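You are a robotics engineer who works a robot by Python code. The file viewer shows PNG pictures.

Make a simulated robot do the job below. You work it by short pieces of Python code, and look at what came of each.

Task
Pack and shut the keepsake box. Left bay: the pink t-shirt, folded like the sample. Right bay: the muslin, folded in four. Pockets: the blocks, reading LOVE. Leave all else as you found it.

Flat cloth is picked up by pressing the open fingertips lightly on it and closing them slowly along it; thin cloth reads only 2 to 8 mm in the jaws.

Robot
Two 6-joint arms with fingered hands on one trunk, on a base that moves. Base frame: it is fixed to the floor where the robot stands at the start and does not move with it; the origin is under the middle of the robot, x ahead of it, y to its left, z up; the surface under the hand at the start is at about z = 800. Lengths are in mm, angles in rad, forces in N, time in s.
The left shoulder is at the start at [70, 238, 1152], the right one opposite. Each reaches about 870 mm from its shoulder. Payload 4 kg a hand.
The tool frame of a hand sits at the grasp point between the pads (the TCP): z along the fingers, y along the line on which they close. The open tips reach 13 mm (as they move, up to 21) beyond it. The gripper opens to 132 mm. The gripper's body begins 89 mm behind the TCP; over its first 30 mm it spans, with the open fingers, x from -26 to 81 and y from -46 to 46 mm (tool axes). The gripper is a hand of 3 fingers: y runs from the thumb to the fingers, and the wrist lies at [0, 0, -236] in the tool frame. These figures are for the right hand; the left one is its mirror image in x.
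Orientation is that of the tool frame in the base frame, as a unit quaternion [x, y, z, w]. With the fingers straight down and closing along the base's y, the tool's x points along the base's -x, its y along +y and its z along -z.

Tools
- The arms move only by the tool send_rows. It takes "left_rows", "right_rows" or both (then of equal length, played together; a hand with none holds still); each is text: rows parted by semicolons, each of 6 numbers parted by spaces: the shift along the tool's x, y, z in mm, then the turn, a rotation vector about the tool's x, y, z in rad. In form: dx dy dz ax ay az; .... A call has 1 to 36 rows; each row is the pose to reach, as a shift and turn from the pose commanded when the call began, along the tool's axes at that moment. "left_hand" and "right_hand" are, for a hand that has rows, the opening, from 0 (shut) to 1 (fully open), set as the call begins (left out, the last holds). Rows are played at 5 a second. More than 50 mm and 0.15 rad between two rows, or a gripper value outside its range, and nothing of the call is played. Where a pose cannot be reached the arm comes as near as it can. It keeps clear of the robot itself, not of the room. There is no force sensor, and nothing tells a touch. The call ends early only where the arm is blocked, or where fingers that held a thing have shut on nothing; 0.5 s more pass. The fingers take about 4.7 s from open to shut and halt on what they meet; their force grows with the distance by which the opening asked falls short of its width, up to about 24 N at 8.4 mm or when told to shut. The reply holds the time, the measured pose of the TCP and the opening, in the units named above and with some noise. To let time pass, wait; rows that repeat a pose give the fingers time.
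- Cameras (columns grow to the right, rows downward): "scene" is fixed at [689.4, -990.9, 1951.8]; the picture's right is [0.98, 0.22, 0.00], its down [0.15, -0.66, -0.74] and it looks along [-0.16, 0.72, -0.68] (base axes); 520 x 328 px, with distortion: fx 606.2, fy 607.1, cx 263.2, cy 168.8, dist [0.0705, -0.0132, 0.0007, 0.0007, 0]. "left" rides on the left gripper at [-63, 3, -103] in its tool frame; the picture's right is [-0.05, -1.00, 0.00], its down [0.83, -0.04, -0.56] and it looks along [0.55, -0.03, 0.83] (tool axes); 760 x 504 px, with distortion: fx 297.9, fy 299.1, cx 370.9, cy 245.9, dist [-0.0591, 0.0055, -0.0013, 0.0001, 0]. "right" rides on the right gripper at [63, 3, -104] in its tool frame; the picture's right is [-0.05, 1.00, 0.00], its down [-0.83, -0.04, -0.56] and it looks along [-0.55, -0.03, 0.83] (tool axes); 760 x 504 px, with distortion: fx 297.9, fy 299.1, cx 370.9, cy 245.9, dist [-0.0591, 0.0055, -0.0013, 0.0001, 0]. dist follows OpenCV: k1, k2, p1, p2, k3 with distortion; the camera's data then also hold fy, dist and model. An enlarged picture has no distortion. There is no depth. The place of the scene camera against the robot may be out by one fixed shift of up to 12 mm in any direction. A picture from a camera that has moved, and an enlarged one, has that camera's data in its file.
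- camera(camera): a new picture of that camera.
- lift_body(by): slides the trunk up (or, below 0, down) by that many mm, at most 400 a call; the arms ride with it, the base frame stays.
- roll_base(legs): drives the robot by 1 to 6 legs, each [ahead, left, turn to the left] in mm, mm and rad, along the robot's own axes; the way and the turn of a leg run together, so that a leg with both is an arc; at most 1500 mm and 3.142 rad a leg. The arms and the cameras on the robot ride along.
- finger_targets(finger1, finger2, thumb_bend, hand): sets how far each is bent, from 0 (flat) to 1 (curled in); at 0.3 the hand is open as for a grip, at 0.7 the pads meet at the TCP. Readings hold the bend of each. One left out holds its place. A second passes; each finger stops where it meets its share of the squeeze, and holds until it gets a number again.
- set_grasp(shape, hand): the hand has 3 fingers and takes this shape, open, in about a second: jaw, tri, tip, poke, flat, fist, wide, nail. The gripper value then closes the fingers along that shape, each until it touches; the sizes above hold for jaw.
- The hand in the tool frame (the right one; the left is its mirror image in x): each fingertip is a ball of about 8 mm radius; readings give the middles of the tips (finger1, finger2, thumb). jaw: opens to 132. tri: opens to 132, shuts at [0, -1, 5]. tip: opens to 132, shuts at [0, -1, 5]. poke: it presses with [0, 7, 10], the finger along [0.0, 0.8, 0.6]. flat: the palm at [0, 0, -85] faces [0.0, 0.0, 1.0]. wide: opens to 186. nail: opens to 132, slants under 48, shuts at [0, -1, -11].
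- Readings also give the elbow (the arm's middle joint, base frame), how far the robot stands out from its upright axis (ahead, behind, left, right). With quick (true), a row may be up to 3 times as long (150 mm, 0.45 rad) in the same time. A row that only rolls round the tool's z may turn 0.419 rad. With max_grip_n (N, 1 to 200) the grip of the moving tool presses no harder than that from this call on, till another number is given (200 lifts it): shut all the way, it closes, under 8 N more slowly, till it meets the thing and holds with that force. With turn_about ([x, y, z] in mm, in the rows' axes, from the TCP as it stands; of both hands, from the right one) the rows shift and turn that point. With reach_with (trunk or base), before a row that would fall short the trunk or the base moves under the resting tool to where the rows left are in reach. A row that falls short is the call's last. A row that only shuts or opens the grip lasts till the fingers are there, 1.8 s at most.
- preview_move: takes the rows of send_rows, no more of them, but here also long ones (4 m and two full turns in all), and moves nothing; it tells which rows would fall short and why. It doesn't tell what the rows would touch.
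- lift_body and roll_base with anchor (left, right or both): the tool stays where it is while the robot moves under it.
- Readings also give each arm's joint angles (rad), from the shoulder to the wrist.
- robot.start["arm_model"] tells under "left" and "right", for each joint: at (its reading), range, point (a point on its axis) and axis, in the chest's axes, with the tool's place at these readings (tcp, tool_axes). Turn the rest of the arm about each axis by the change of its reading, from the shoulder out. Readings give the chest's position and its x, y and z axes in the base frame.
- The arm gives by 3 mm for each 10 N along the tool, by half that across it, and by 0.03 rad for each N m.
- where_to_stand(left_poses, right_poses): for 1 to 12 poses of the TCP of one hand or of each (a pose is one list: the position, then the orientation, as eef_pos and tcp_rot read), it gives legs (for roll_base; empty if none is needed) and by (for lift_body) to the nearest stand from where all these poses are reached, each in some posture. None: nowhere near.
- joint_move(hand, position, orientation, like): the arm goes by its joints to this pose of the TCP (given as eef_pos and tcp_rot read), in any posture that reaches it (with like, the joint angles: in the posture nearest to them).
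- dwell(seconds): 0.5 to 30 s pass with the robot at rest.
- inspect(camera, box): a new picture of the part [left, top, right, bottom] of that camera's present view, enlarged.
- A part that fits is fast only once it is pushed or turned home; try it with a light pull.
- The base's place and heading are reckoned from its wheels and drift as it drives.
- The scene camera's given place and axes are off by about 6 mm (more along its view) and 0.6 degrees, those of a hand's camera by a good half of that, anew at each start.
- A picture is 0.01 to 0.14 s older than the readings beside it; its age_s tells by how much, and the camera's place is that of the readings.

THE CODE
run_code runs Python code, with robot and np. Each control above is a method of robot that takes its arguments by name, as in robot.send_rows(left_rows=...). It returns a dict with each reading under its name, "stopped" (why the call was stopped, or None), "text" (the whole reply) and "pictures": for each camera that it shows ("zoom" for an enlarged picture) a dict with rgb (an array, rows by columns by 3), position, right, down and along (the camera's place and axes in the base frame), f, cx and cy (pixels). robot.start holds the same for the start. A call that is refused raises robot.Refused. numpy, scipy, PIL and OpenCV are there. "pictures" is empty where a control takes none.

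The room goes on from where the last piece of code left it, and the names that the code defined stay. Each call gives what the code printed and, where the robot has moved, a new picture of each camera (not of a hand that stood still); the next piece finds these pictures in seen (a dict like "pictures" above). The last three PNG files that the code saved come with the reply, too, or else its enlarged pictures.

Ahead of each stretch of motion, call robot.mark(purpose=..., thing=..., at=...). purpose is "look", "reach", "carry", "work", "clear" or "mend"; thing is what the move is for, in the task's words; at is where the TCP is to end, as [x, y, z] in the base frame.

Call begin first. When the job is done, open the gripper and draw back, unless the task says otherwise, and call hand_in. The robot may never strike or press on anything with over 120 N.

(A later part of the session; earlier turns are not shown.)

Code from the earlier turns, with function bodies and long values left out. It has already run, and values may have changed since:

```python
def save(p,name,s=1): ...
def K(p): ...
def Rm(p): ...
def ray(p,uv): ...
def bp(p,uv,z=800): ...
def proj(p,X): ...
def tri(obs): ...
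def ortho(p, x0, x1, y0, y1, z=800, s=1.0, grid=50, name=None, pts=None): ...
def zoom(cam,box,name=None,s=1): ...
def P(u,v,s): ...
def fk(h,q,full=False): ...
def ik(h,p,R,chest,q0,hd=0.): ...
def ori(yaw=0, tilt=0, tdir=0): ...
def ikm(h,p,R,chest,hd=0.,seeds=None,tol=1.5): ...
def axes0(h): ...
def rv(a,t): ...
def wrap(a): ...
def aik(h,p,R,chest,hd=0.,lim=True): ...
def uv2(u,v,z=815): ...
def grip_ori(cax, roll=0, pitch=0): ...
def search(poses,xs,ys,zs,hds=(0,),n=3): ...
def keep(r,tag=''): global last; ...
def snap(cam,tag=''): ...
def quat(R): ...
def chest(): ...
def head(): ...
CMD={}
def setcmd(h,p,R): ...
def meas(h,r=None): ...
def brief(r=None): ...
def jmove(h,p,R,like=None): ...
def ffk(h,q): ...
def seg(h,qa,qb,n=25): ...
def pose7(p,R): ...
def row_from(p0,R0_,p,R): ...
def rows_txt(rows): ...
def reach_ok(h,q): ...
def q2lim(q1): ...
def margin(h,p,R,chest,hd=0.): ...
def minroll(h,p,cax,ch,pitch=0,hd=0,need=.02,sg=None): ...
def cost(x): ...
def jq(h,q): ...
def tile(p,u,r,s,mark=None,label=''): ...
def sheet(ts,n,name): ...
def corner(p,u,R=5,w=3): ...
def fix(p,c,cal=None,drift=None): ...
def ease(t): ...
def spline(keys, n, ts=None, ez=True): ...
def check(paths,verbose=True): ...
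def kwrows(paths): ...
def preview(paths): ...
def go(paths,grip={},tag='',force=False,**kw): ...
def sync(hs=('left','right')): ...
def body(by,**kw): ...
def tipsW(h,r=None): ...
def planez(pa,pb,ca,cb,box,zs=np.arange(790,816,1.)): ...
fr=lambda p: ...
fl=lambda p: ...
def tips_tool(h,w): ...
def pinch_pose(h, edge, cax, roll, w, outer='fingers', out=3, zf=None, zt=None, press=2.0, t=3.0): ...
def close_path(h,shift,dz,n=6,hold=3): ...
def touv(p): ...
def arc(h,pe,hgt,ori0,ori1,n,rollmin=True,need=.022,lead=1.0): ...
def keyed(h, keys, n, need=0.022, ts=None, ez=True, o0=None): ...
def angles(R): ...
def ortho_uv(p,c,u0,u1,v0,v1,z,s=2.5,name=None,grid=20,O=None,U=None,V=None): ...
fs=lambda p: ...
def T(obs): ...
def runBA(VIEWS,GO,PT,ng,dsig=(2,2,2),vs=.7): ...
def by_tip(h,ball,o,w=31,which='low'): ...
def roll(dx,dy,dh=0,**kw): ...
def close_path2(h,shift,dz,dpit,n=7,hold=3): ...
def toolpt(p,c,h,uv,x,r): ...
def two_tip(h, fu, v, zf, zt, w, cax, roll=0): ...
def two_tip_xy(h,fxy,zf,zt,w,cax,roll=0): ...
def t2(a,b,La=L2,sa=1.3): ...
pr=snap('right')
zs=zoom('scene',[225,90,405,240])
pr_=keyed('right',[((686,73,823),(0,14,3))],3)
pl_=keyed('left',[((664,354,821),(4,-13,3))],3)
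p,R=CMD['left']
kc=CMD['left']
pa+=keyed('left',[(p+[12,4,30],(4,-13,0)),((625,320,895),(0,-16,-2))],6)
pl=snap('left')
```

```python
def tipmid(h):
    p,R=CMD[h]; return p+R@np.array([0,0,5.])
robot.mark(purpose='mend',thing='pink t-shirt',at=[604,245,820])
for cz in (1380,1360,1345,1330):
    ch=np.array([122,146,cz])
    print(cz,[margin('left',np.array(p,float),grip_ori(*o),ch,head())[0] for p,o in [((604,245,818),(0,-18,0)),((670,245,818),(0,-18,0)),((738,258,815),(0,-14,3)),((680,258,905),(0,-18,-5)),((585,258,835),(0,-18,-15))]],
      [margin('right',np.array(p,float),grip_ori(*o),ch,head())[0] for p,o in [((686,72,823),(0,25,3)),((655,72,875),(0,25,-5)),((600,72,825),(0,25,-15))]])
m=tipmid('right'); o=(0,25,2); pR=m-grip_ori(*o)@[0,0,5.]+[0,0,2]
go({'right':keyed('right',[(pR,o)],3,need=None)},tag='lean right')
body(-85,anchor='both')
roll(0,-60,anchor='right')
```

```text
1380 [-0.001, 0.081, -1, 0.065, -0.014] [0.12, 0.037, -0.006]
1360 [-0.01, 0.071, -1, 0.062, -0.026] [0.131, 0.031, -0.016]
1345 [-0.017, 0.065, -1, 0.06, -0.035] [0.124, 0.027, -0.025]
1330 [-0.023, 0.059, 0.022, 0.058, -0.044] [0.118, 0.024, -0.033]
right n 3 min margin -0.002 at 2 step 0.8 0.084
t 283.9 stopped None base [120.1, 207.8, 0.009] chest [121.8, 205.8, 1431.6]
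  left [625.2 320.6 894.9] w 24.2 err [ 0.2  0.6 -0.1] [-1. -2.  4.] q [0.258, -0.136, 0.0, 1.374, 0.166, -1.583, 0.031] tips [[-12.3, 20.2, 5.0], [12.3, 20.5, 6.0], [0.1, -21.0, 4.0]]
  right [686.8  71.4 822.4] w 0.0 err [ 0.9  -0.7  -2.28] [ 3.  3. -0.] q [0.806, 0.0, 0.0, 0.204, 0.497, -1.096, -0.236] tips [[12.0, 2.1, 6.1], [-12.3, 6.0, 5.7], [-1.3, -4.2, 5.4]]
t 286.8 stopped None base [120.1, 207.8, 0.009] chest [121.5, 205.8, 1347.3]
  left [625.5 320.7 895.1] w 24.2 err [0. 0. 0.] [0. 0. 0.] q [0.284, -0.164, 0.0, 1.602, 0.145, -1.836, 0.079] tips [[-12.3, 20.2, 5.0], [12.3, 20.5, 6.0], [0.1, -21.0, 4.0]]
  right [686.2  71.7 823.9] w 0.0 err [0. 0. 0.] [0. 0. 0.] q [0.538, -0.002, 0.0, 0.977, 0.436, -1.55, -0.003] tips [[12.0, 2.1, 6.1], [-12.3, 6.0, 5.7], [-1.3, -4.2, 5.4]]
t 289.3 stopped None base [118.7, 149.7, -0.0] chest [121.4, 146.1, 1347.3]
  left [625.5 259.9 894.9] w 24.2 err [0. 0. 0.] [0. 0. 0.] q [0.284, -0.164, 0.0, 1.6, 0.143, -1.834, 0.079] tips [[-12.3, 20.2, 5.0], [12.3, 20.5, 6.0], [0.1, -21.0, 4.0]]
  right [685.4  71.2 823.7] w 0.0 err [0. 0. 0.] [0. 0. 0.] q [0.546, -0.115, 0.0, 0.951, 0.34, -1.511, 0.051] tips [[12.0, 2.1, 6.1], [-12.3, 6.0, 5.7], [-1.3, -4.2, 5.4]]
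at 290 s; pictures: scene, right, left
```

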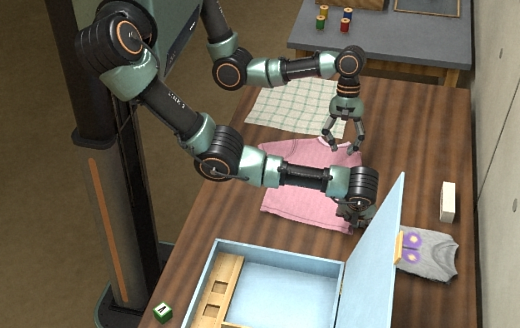

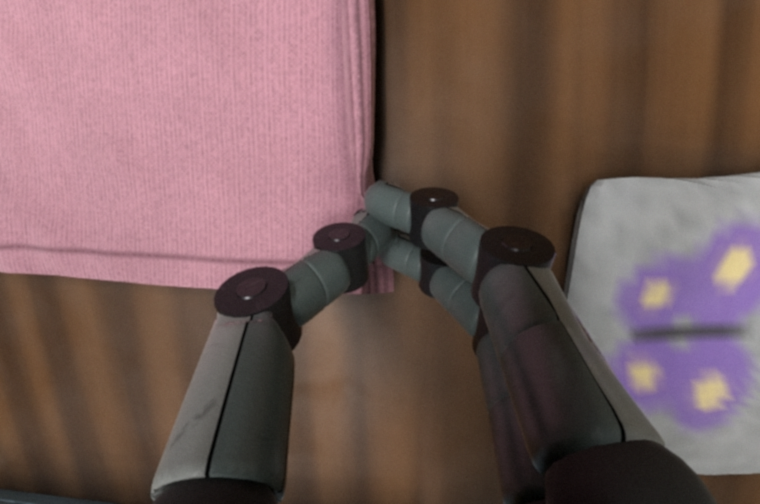

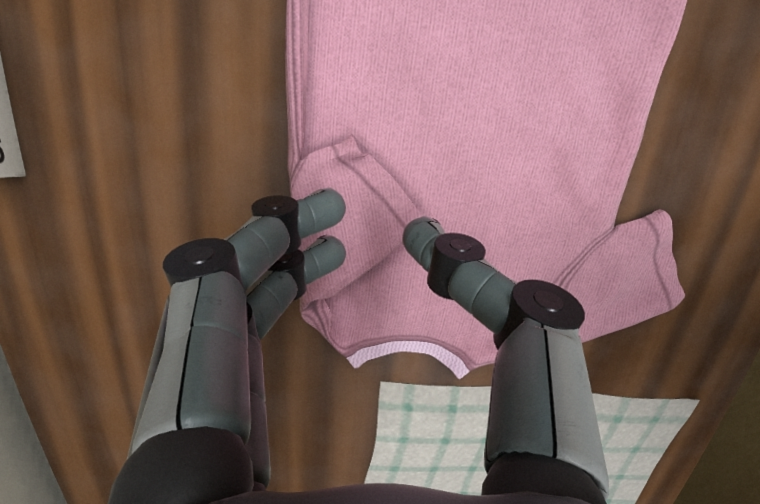

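```python
pl0=pl; pl=snap('left')
A_=fix(pl0,'left'); B_=fix(pl,'left')
import cv2
def stereo_z(Aa,Bb,xy,half=10,zs_=np.arange(800,835,.5)):
    g=np.arange(-half,half+.1,.5); X,Y=np.meshgrid(g+xy[0],g+xy[1]); best=[]
    ga=cv2.cvtColor(np.ascontiguousarray(Aa['rgb']),cv2.COLOR_RGB2GRAY).astype(np.float32); gb=cv2.cvtColor(np.ascontiguousarray(Bb['rgb']),cv2.COLOR_RGB2GRAY).astype(np.float32)
    for z in zs_:
        Pn=np.c_[X.ravel(),Y.ravel(),np.full(X.size,z)]
        ua=proj(Aa,Pn).reshape(*X.shape,2).astype(np.float32); ub=proj(Bb,Pn).reshape(*X.shape,2).astype(np.float32)
        a=cv2.remap(ga,ua[...,0],ua[...,1],cv2.INTER_LINEAR); b=cv2.remap(gb,ub[...,0],ub[...,1],cv2.INTER_LINEAR)
        a=a-a.mean(); b=b-b.mean(); best.append(((a*b).sum()/np.sqrt((a*a).sum()*(b*b).sum()+1e-9),z))
    c,z=max(best); return round(float(z),1),round(float(c),2)
for xy in [(625,250),(640,235),(615,275),(660,260),(560,240),(480,330),(600,410),(700,250),(535,395)]:
    print(xy,stereo_z(A_,B_,xy))
ortho(B_,480,780,140,410,z=808,s=2.8,grid=20,name='o2.png');
```

```text
(625, 250) (805.5, 0.82)
(640, 235) (806.5, 0.91)
(615, 275) (805.0, 0.53)
(660, 260) (834.5, 0.1)
(560, 240) (802.0, 0.85)
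(480, 330) (821.5, -0.05)
(600, 410) (800.0, 0.93)
(700, 250) (806.5, 0.75)
(535, 395) (832.5, 0.39)
at 294 s; pictures: o2.png
```

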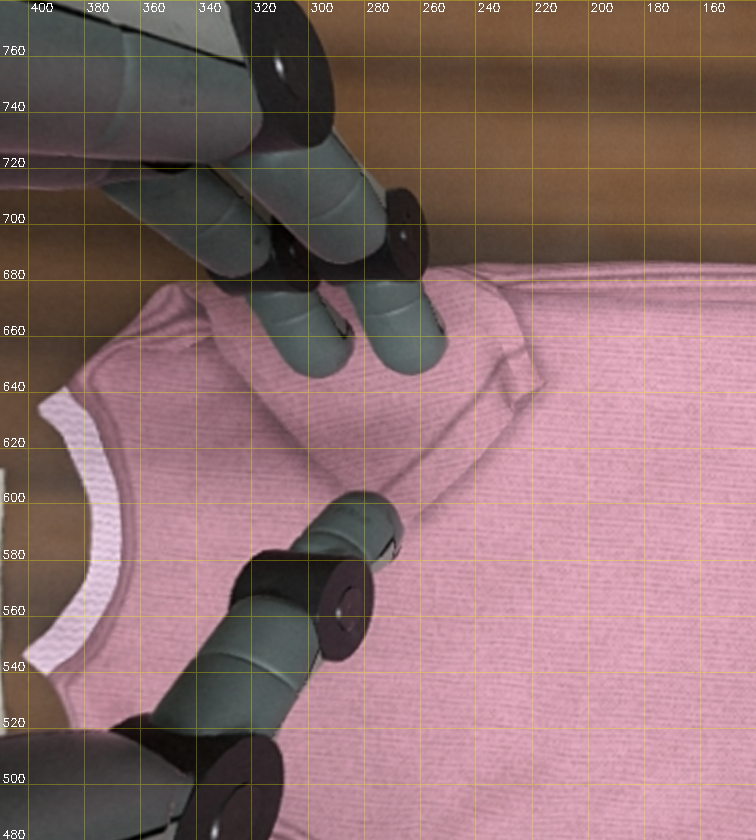

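```python
def spread_pose(h,thumb,zf,w,cax,roll):
    T_=tips_tool(h,w); best=None
    for pit in np.arange(-35,35,.05):
        R=grip_ori(cax,roll,pit); Q=T_@R.T; e=abs(Q[:2,2].min()-Q[2,2]-(zf-thumb[2]))
        if best is None or e<best[0]: best=(e,pit,R,Q)
    _,pit,R,Q=best; return np.array(thumb,float)-Q[2],R,(cax,roll,pit)
th=(583,251,810.2)
p0,R0,o0=spread_pose('left',th,812.4,17,0,-19)
print(p0,o0,(p0+tips_tool('left',17)@R0.T).round(1),margin('left',p0,R0,chest(),head())[0])
pa=keyed('left',[(p0+[3,2,22],o0),(p0,o0)],6,need=.005)
go({'left':pa},{'left':17},tag='on sleeve')
print(tipsW('left').round(1))
```

```text
[599.9  252.33 817.51] (0, -19, np.float64(-11.25000000000135)) [[616.4 239.4 820.1]
 [617.9 262.1 812.4]
 [583.  251.  810.2]] -0.001
left extra roll [1. 1. 1. 1. 1. 1.]
left n 6 min margin 0.009 at 2 step 18.4 0.054
t 300.9 stopped None base [118.8, 149.7, -0.0] chest [120.5, 146.3, 1347.4]
  left [599.6 252.3 818.3] w 17.2 err [-0.3  -0.03  0.79] [-2. -2. -1.] q [0.063, -0.154, 0.0, 1.613, 0.201, -1.485, -0.042] tips [[-11.6, 16.1, 5.4], [11.9, 16.6, 5.6], [0.4, -16.5, 4.1]]
  right [685.2  71.3 824.1] w 0.0 err [-0.2  0.1  0.4] [0. 0. 0.] q [0.548, -0.115, 0.0, 0.949, 0.34, -1.51, 0.051] tips [[12.0, 2.1, 6.1], [-12.3, 6.0, 5.7], [-1.3, -4.2, 5.4]]
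[[615.6 239.5 820.4]
 [617.7 261.5 812.4]
 [584.2 251.3 811.1]]
at 301 s; pictures: scene, left
```

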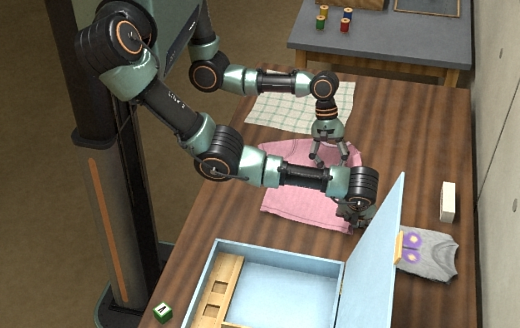

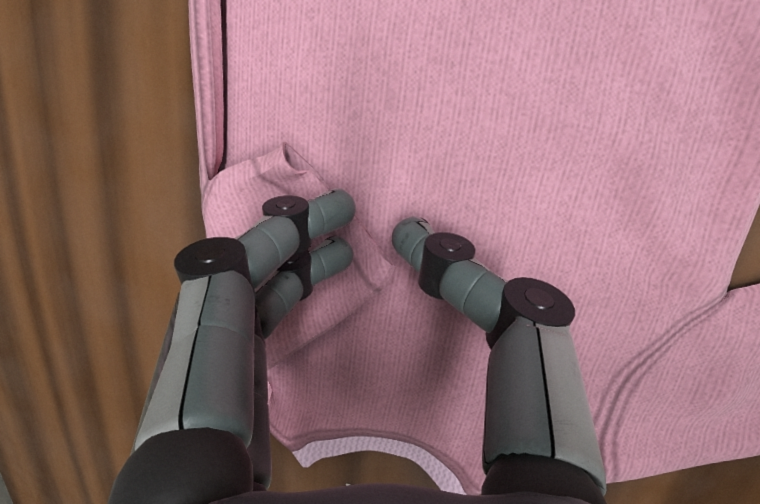

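```python
th=(583,251,809.8)
ws=np.linspace(17,72,11)[1:]
pa=[spread_pose('left',th,811.8,w,0,-19)[:2] for w in ws]
go({'left':pa},{'left':72},tag='spread 1')
print(tipsW('left').round(1))
```

```text
left n 10 min margin 0.004 at 0 step 3.0 0.036
t 308.7 stopped None base [118.7, 149.7, -0.0] chest [121.1, 146.3, 1347.3]
  left [628.4 252.3 817.4] w 50.3 err [ 0.31 -0.03  0.36] [-4.  0.  5.] q [0.241, -0.138, 0.0, 1.405, 0.201, -1.564, 0.023] tips [[-12.3, 31.0, 5.1], [11.7, 30.5, 3.6], [-0.1, -34.5, 4.2]]
  right [685.4  71.3 823.9] w 0.0 err [0.  0.1 0.2] [0. 0. 0.] q [0.548, -0.115, 0.0, 0.951, 0.34, -1.511, 0.051] tips [[12.0, 2.1, 6.1], [-12.3, 6.0, 5.7], [-1.3, -4.2, 5.4]]
[[659.4 239.2 818.9]
 [659.3 262.3 812.4]
 [594.3 250.6 810.9]]
at 309 s; pictures: scene, left
```

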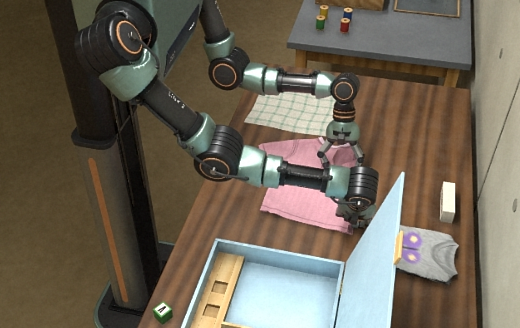

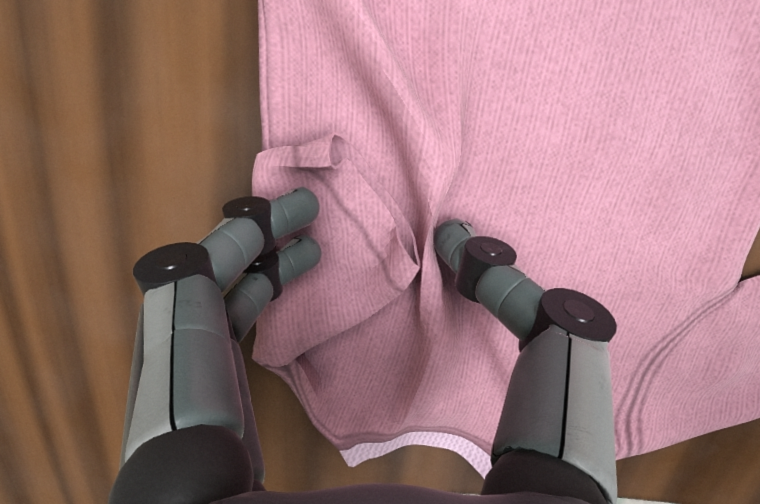

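```python
r=robot.camera(camera='left'); pl=r['pictures']['left']; print(r.get('left_grip_width'),r.get('left_fingertips'),r.get('left_eef_pos'),r.get('clock'))
zoom('left',[210,100,520,400],'zl1.png',1.4)
ortho(fix(pl,'left'),520,740,180,410,z=808,s=3.2,grid=20,name='o2.png');
zoom('scene',[290,120,390,190],'zs.png',1.7);
```

```text
None None None None
at 316 s; pictures: zl1.png, o2.png, zs.png
```

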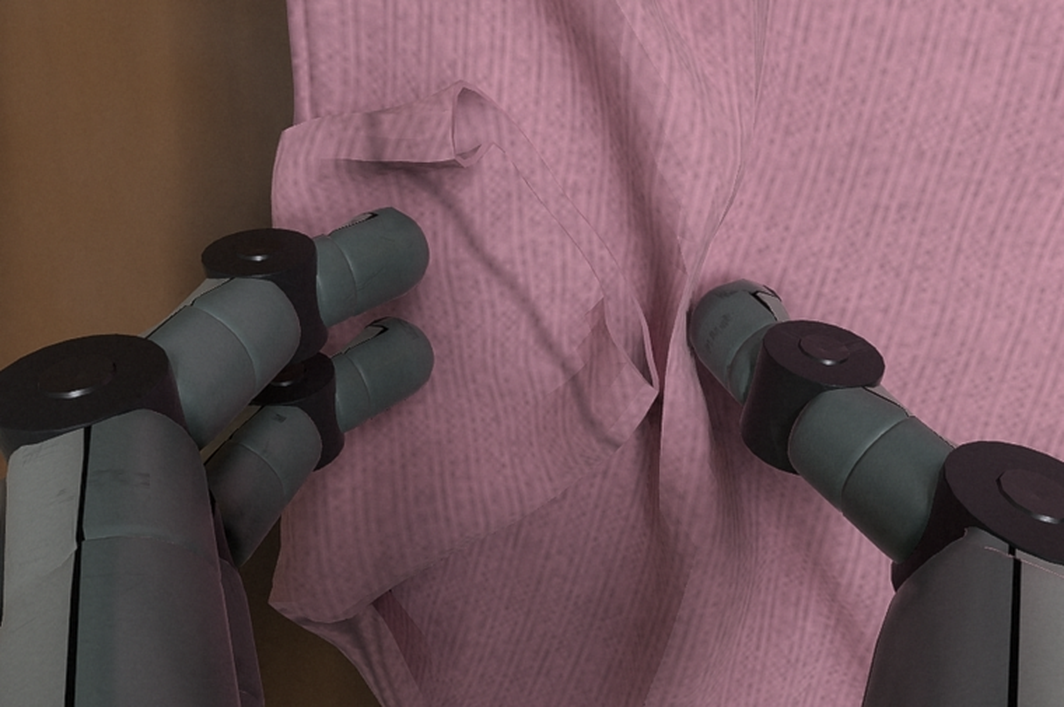

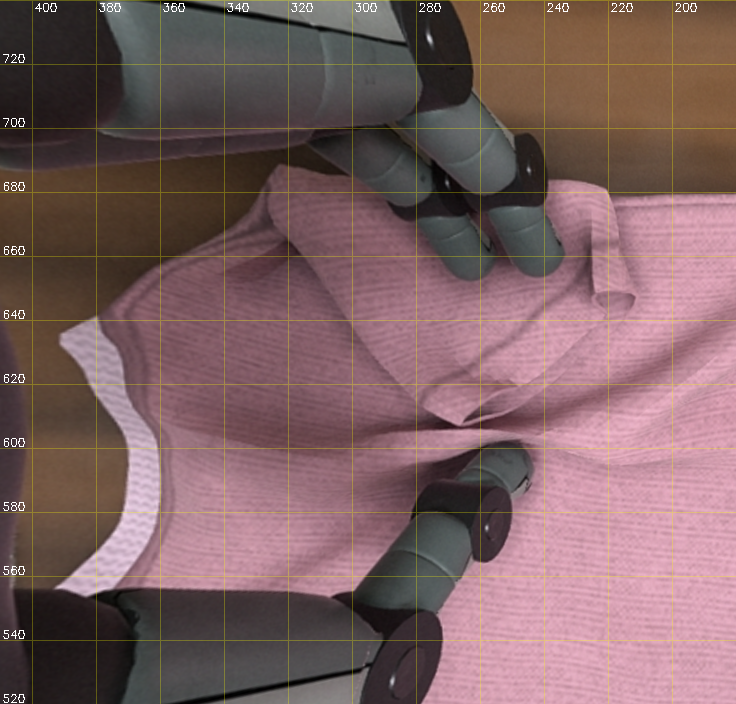

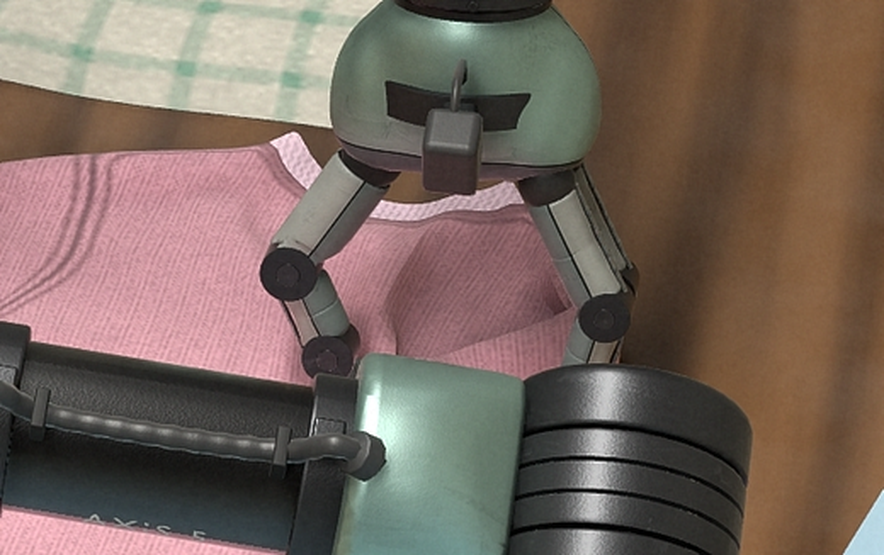

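```python
pa=[spread_pose('left',(594-14*f,251,810.2),812+9*min(1,2.5*f),50,0,-19)[:2] for f in (.2,.4,.6,.8,1.)]
pa+=[spread_pose('left',(580,252,810.2+dz),821+dz*.6,50,0,-19)[:2] for dz in (5,12)]
go({'left':pa},{'left':50},tag='unwrinkle')
print(tipsW('left').round(1))
pl=snap('left')
zoom('left',[190,100,500,400],'zl1.png',1.4)
ortho(fix(pl,'left'),520,740,180,410,z=808,s=3.2,grid=20,name='o2.png');
```

```text
left n 7 min margin 0.001 at 4 step 5.6 0.087
t 322.5 stopped None base [118.7, 149.7, -0.0] chest [121.2, 146.2, 1347.3]
  left [613.7 253.5 831.2] w 49.9 err [ 0.23  0.17 -0.23] [ 1. -4. -3.] q [0.134, -0.159, 0.0, 1.58, 0.173, -1.553, -0.014] tips [[-12.0, 32.1, 5.1], [12.0, 33.3, 5.0], [-0.7, -33.6, 3.9]]
  right [685.5  71.2 823.9] w 0.0 err [0.1 0.  0.2] [0. 0. 0.] q [0.546, -0.115, 0.0, 0.951, 0.34, -1.511, 0.051] tips [[12.0, 2.1, 6.1], [-12.3, 6.0, 5.7], [-1.3, -4.2, 5.4]]
[[645.5 240.4 835.4]
 [648.  263.1 828. ]
 [581.1 251.7 822.4]]
at 324 s; pictures: scene, left, zl1.png, o2.png
```

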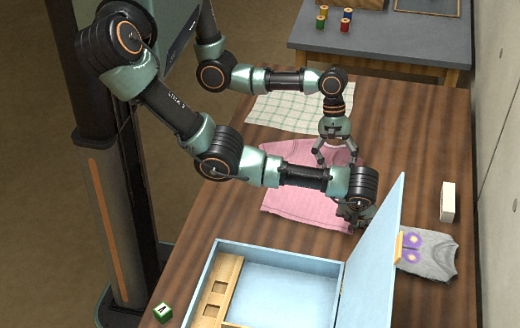

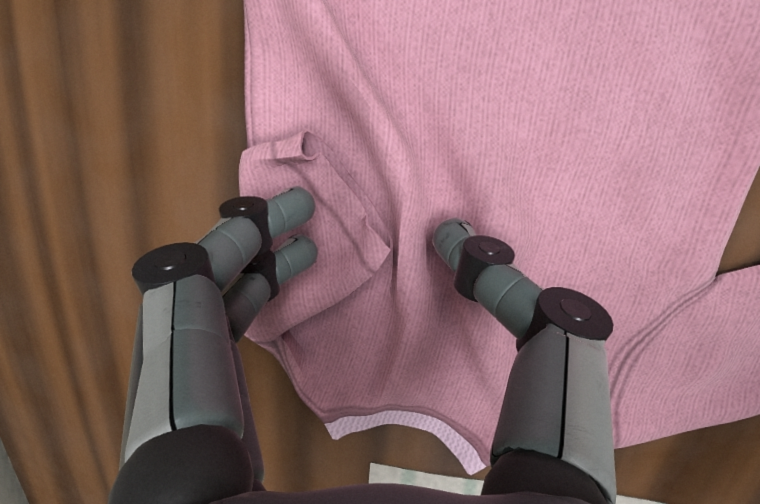

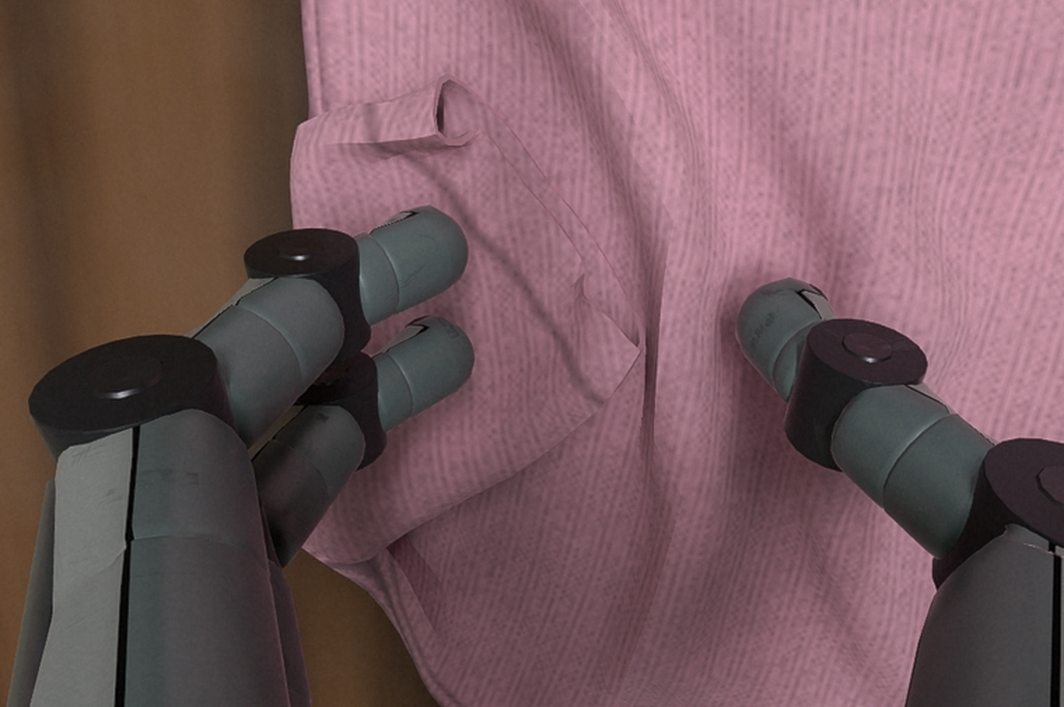

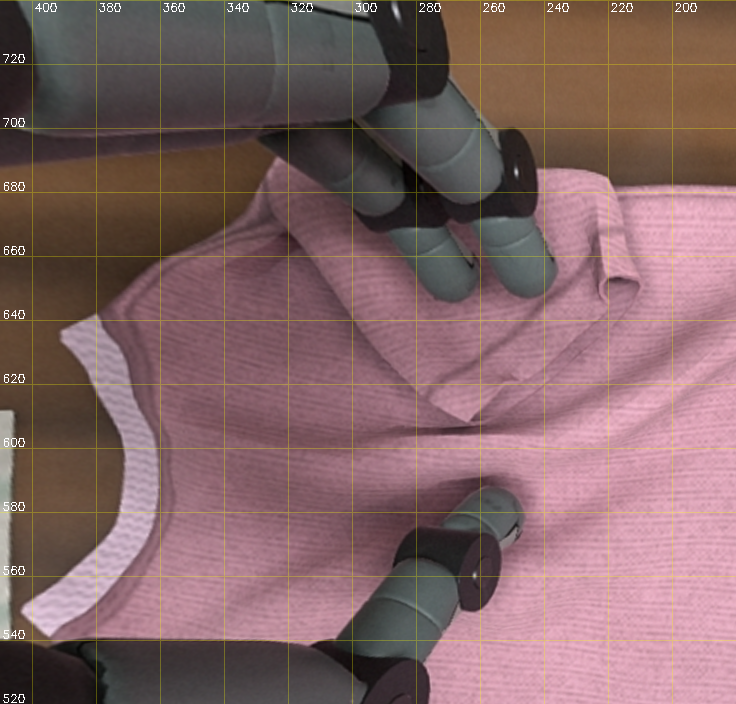

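```python
p0,R0,o0=spread_pose('left',(619,266,811.6),811.3,23,8,-11)
print(p0,o0,(p0+tips_tool('left',23)@R0.T).round(1),margin('left',p0,R0,chest(),head())[0])
pa=keyed('left',[(p0+[-4,-2,19],(6,-13,-6)),(p0+[0,0,8],o0),(p0,o0)],7,need=.003,ts=[0,.55,.8,1])
go({'left':pa},{'left':23},tag='on sleeve')
print(tipsW('left').round(1))
zoom('left',[230,130,500,360],'zl1.png',1.4);
```

```text
[639.37 269.65 817.04] (8, -11, np.float64(-3.900000000001768)) [[660.8 259.8 815.9]
 [657.8 283.2 811.3]
 [619.  266.  811.6]] -0.011
left extra roll [0. 1. 2. 2. 2. 2. 2.]
left n 7 min margin 0.003 at 4 step 9.6 0.048
t 330.8 stopped None base [118.7, 149.7, -0.0] chest [121.0, 146.2, 1347.4]
  left [639.9 270.  818.6] w 23.4 err [0.53 0.35 1.56] [-1. -3. -2.] q [0.258, -0.161, 0.0, 1.403, 0.059, -1.555, 0.162] tips [[-12.0, 17.9, 5.3], [11.7, 19.3, 4.8], [0.7, -19.6, 3.9]]
  right [685.1  71.4 823.8] w 0.0 err [-0.3  0.2  0.1] [0. 0. 0.] q [0.546, -0.115, 0.0, 0.951, 0.34, -1.511, 0.051] tips [[12.0, 2.1, 6.1], [-12.3, 6.0, 5.7], [-1.3, -4.2, 5.4]]
[[659.5 259.7 817.4]
 [658.1 282.9 812.7]
 [620.8 267.2 813.3]]
at 332 s; pictures: scene, left, zl1.png
```

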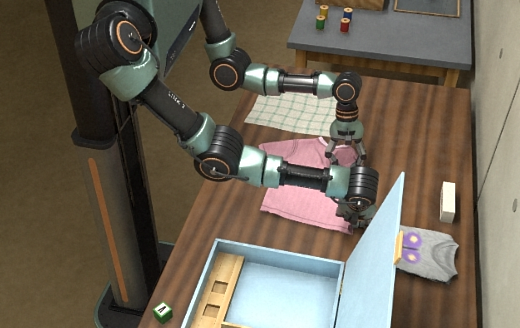

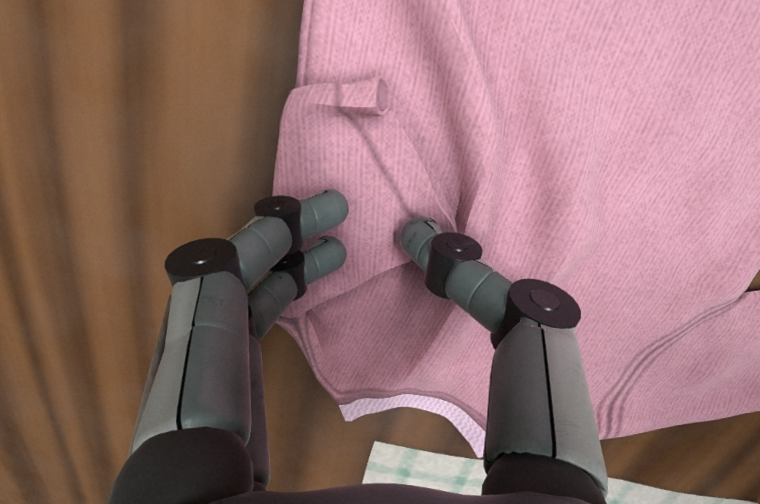

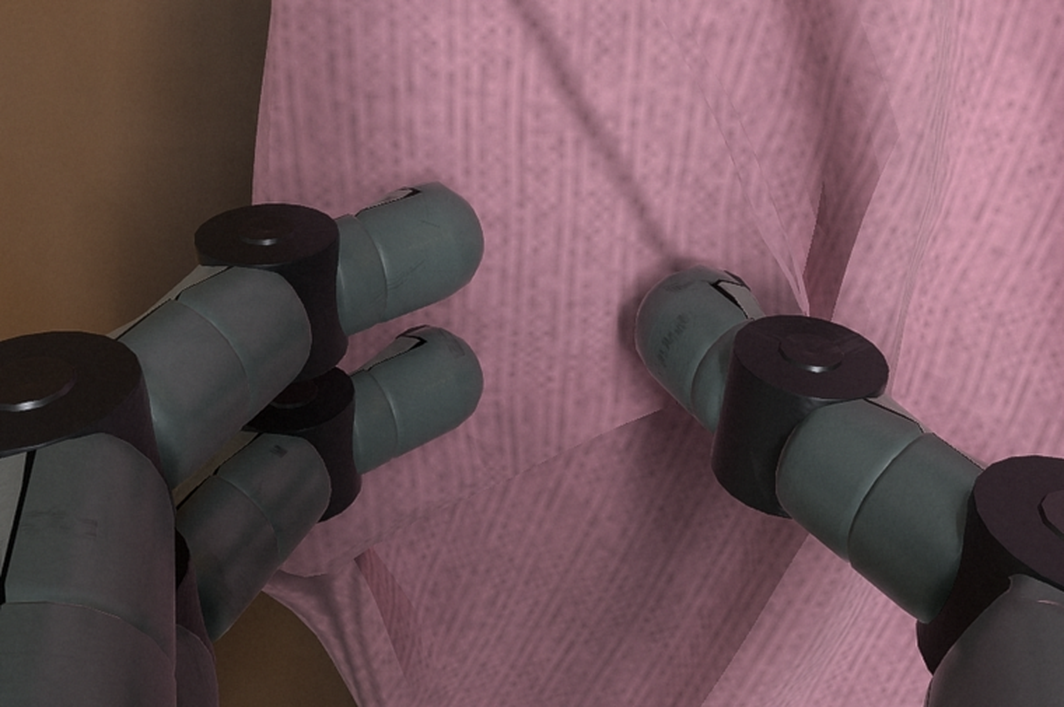

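```python
pa=close_path2('left',3,1.2,0,n=5,hold=3)
go({'left':pa},{'left':0},tag='pinch sleeve')
print(tipsW('left').round(1))
zoom('left',[230,130,500,360],'zl0.png',1.2);
p,R=CMD['left']; o=angles(R)
go({'left':keyed('left',[(p+[10,0,30],(o[0],o[1]-1,o[2]))],4,need=.003)},tag='lift sleeve')
zoom('left',[200,80,560,420],'zl1.png',1.3);
zoom('scene',[290,110,390,190],'zs.png',1.7);
```

```text
left n 8 min margin 0.008 at 0 step 0.6 0.0
t 339.9 stopped None base [118.7, 149.7, -0.0] chest [121.3, 146.3, 1347.3]
  left [642.  269.7 818.5] w 0.0 err [-0.34 -0.37  0.26] [-2. -2. -2.] q [0.267, -0.161, 0.0, 1.395, 0.061, -1.553, 0.162] tips [[-12.2, 1.8, 4.1], [11.9, -0.3, 1.6], [-0.2, 1.4, -0.1]]
  right [685.5  71.3 823.9] w 0.0 err [0.1 0.1 0.2] [0. 0. 0.] q [0.546, -0.115, 0.0, 0.951, 0.34, -1.511, 0.051] tips [[12.0, 2.1, 6.1], [-12.3, 6.0, 5.7], [-1.3, -4.2, 5.4]]
[[645.6 257.3 817.4]
 [640.5 280.8 814.2]
 [643.4 269.7 818.7]]
left n 4 min margin 0.013 at 0 step 9.9 0.005
t 342.6 stopped None base [118.7, 149.7, -0.0] chest [121.4, 146.3, 1347.3]
  left [651.3 270.4 848.6] w 0.0 err [-1.04  0.33  0.36] [-2. -1. -3.] q [0.298, -0.154, 0.0, 1.445, 0.084, -1.632, 0.175] tips [[-12.2, 1.8, 4.1], [11.3, -1.0, 2.1], [-0.2, 1.4, -0.1]]
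  right [685.5  71.3 823.9] w 0.0 err [0.1 0.1 0.2] [0. 0. 0.] q [0.546, -0.115, 0.0, 0.953, 0.34, -1.511, 0.051] tips [[12.0, 2.1, 6.1], [-12.3, 6.0, 5.7], [-1.3, -4.2, 5.4]]
at 344 s; pictures: scene, left, zl0.png, zl1.png, zs.png
```

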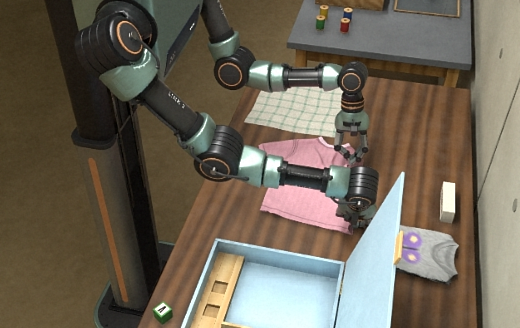

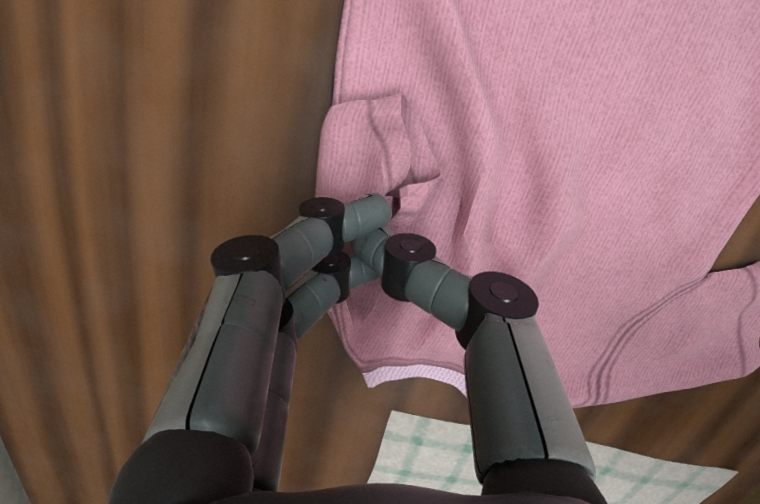

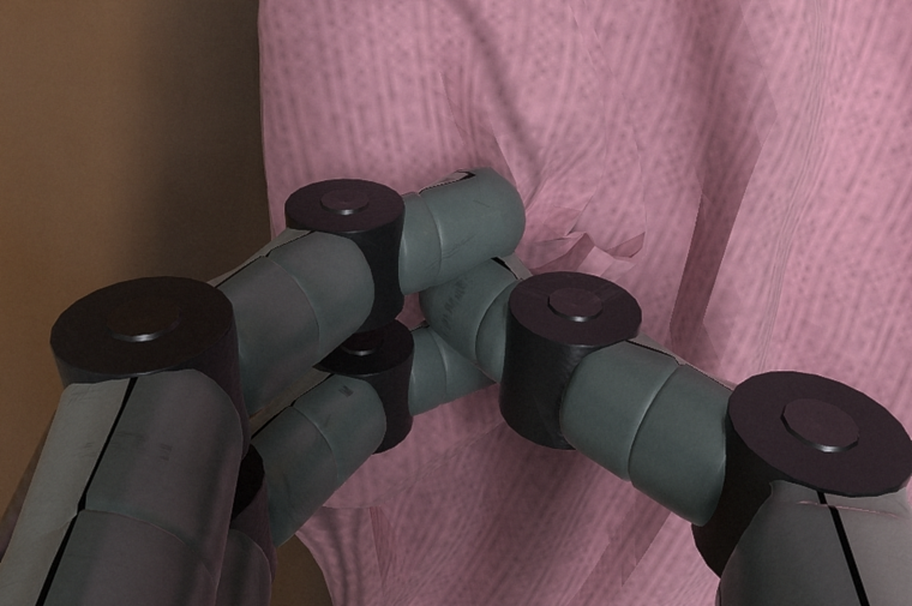

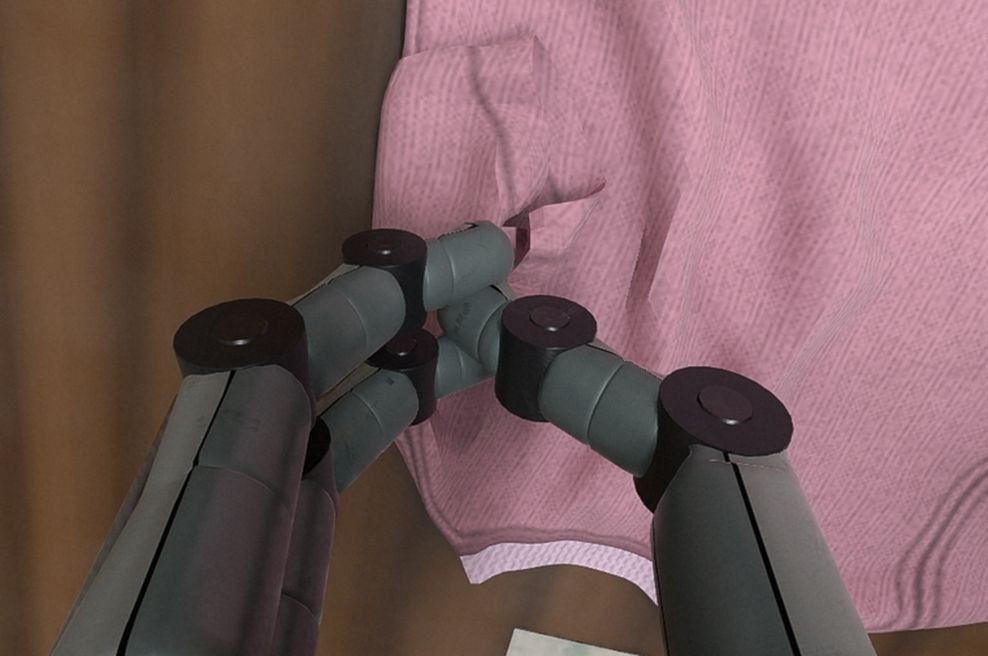

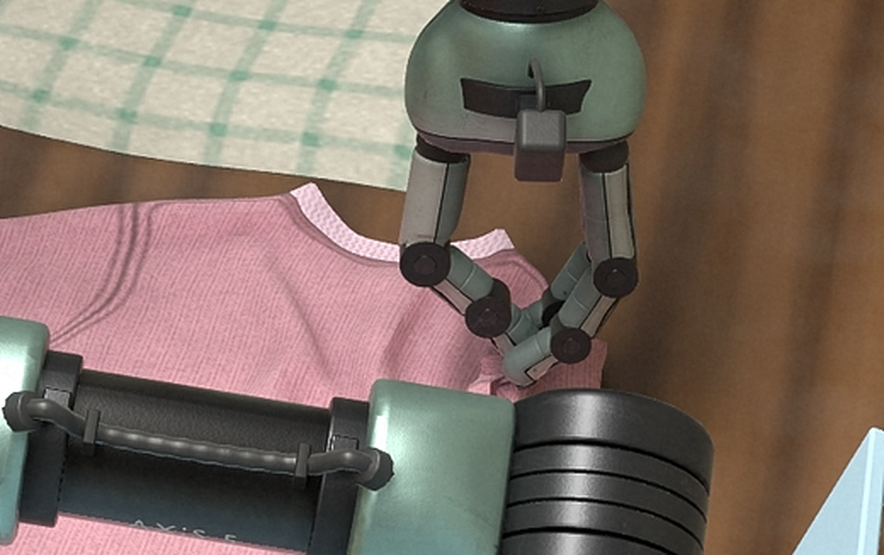

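```python
p,R=CMD['left']; o=angles(R)
pl0=snap('left')
go({'left':keyed('left',[(p+[-6,-3,0],(o[0],o[1]-1.5,o[2]))],6,need=.003)},{'left':30},tag='reopen')
pl=snap('left')
zoom('left',[250,80,520,380],'zl1.png',1.4);
ortho(fix(pl,'left'),560,740,190,370,z=812,s=4,grid=20,name='o2.png');
zs=zoom('scene',[325,135,375,175],'zs.png',1.7);
```

```text
left n 6 min margin 0.022 at 4 step 1.5 0.006
t 351.5 stopped None base [118.7, 149.7, -0.0] chest [121.4, 146.3, 1347.3]
  left [646.4 267.4 848.5] w 30.8 err [0.06 0.33 0.26] [ 6. -2.  2.] q [0.279, -0.154, 0.0, 1.466, 0.103, -1.632, 0.175] tips [[-12.0, 23.0, 4.2], [12.0, 22.5, 5.0], [-0.5, -23.6, 4.0]]
  right [685.5  71.3 823.8] w 0.0 err [0.1 0.1 0.1] [0. 0. 0.] q [0.546, -0.115, 0.0, 0.951, 0.34, -1.511, 0.051] tips [[12.0, 2.1, 6.1], [-12.3, 6.0, 5.7], [-1.3, -4.2, 5.4]]
at 354 s; pictures: scene, left, zl1.png, o2.png, zs.png
```

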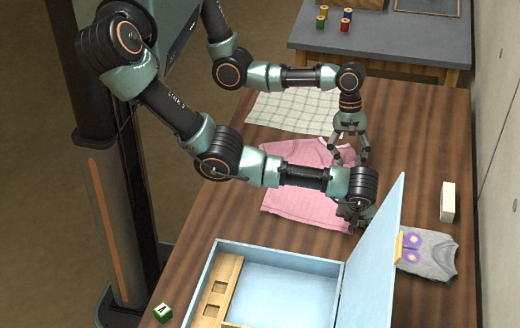

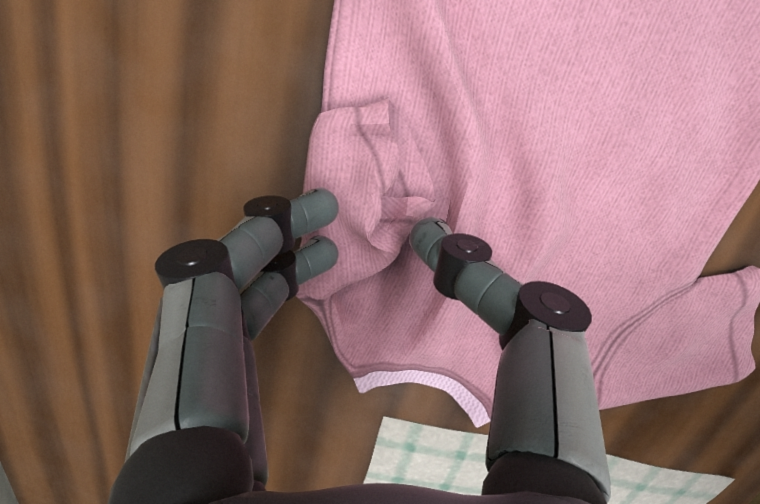

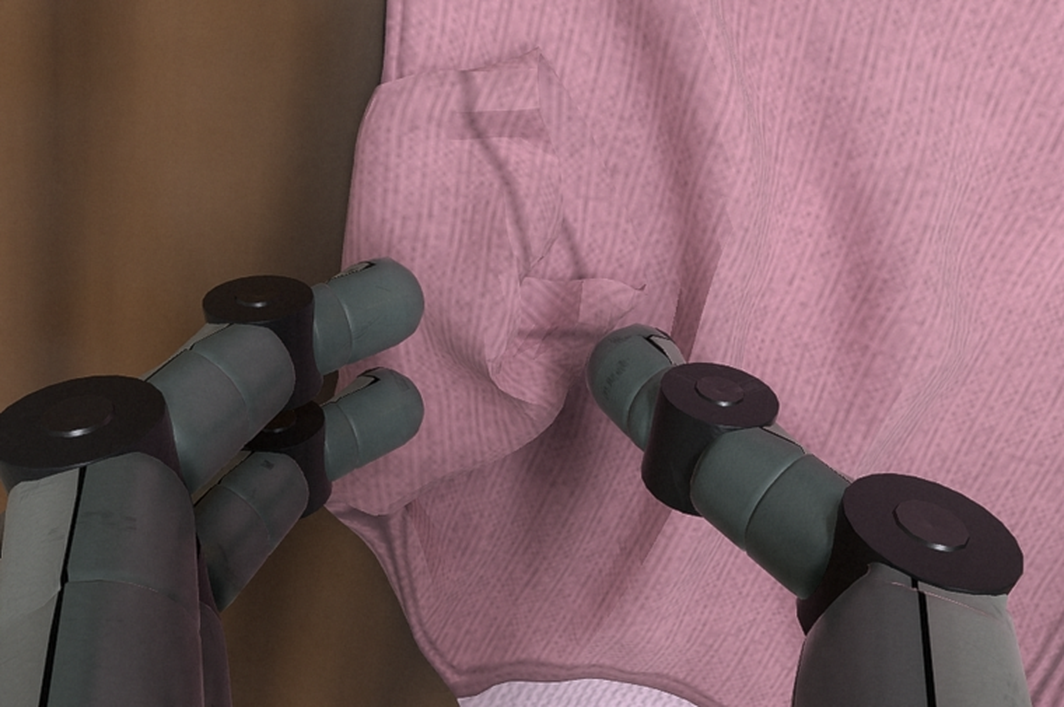

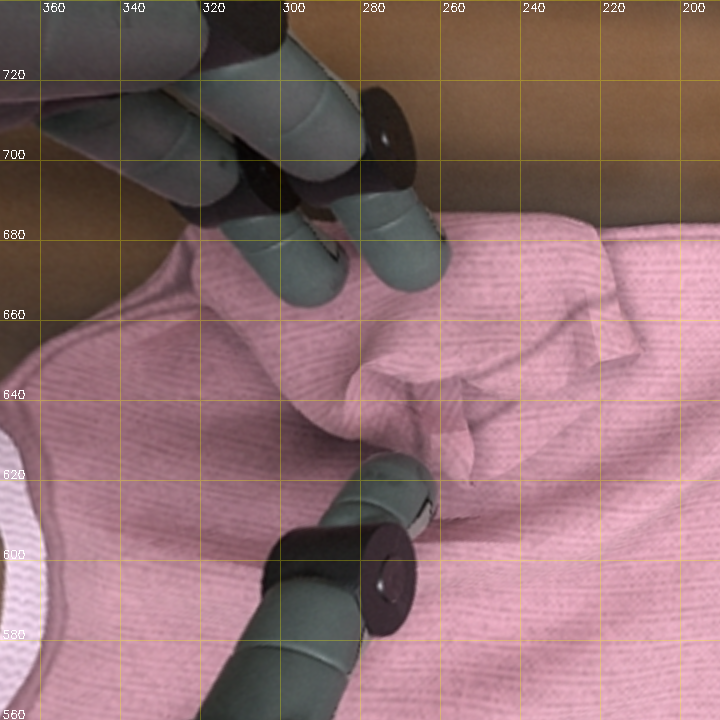

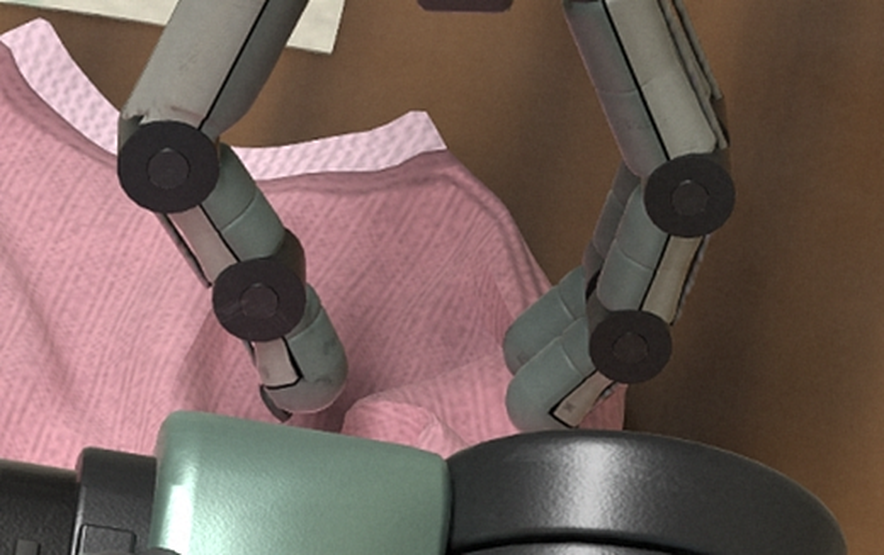

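```python
w=36
p0,R0,o0=spread_pose('left',(614,269,812.3),810.3,w,6,-12)
print(p0,o0,(p0+tips_tool('left',w)@R0.T).round(1),margin('left',p0,R0,chest(),head())[0])
pa=keyed('left',[(p0+[0,0,10],o0),(p0,o0)],5,need=.0,ts=[0,.6,1])
go({'left':pa},{'left':w},tag='on sleeve')
print(tipsW('left').round(1))
zoom('left',[230,130,500,360],'zl0.png',1.2);
```

```text
[641.16 272.71 816.96] (6, -12, np.float64(-1.3500000000019128)) [[668.6 262.8 815.3]
 [666.3 286.1 810.3]
 [614.  269.  812.3]] 0.026
left n 5 min margin 0.022 at 0 step 9.1 0.038
t 360.7 stopped None base [118.7, 149.7, -0.0] chest [121.3, 146.3, 1347.4]
  left [640.6 272.7 818.6] w 36.7 err [-0.56 -0.01  1.64] [-2. -3. -1.] q [0.304, -0.154, 0.0, 1.349, 0.059, -1.599, 0.143] tips [[-12.2, 26.3, 5.3], [12.1, 25.9, 4.8], [-0.5, -26.8, 3.9]]
  right [685.4  71.3 823.9] w 0.0 err [0.  0.1 0.2] [0. 0. 0.] q [0.546, -0.115, 0.0, 0.953, 0.34, -1.511, 0.051] tips [[12.0, 2.1, 6.1], [-12.3, 6.0, 5.7], [-1.3, -4.2, 5.4]]
[[668.2 262.5 816.7]
 [665.4 286.2 812. ]
 [614.2 268.6 814.2]]
at 362 s; pictures: scene, left, zl0.png
```

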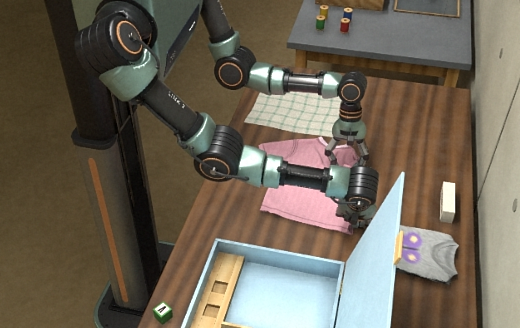

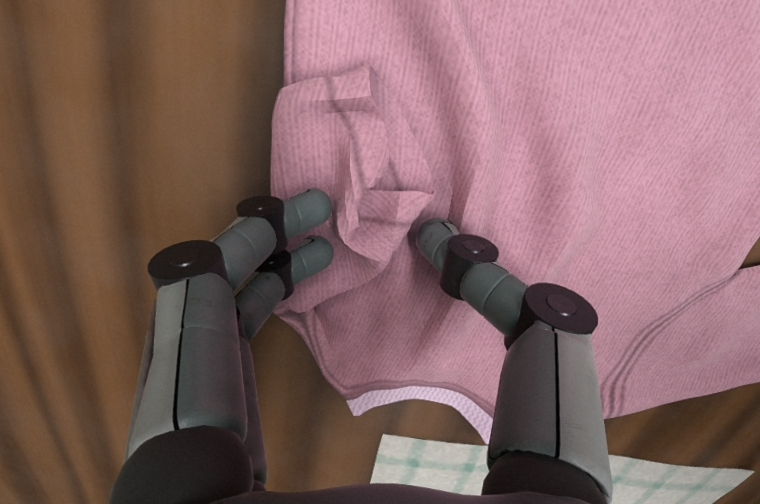

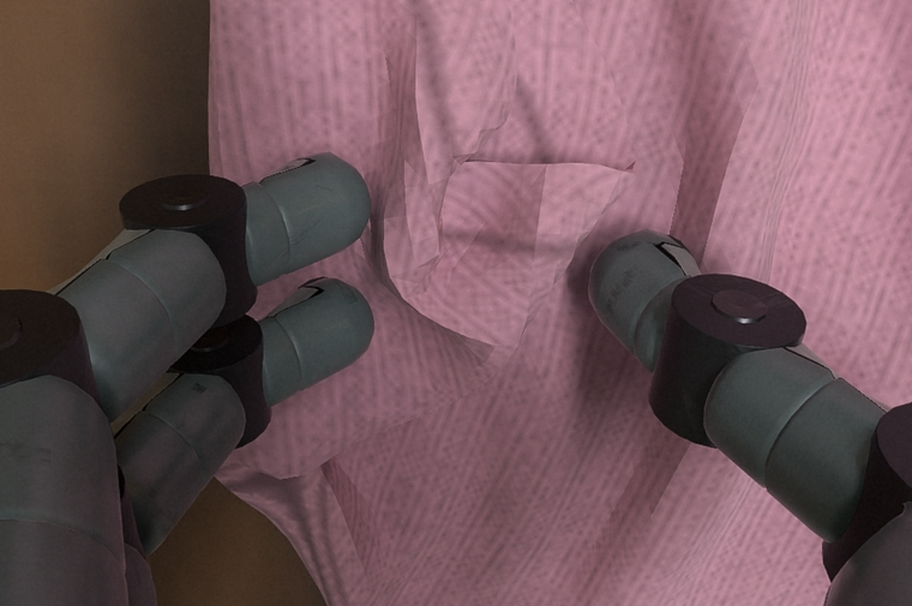

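```python
pa=close_path2('left',15,-1.2,-7,n=7,hold=3)
go({'left':pa},{'left':0},tag='pinch sleeve')
print(tipsW('left').round(1))
zoom('left',[230,130,500,360],'zl0.png',1.2);
```

```text
left n 10 min margin 0.008 at 6 step 2.1 0.032
t 369.2 stopped None base [118.7, 149.7, -0.0] chest [120.6, 146.1, 1347.3]
  left [655.6 274.1 818.1] w 0.0 err [-0.48 -0.18  2.34] [ 0. -6. -2.] q [0.258, -0.164, 0.0, 1.4, 0.031, -1.482, 0.112] tips [[-11.7, 5.9, 6.6], [12.6, 6.6, 5.2], [0.1, -5.4, 5.6]]
  right [685.3  71.2 824.1] w 0.0 err [-0.1  0.   0.4] [0. 0. 0.] q [0.548, -0.115, 0.0, 0.949, 0.34, -1.511, 0.051] tips [[12.0, 2.1, 6.1], [-12.3, 6.0, 5.7], [-1.3, -4.2, 5.4]]
[[663.3 262.  815. ]
 [662.1 286.1 811.5]
 [651.2 272.6 811.8]]
at 370 s; pictures: scene, left, zl0.png
```

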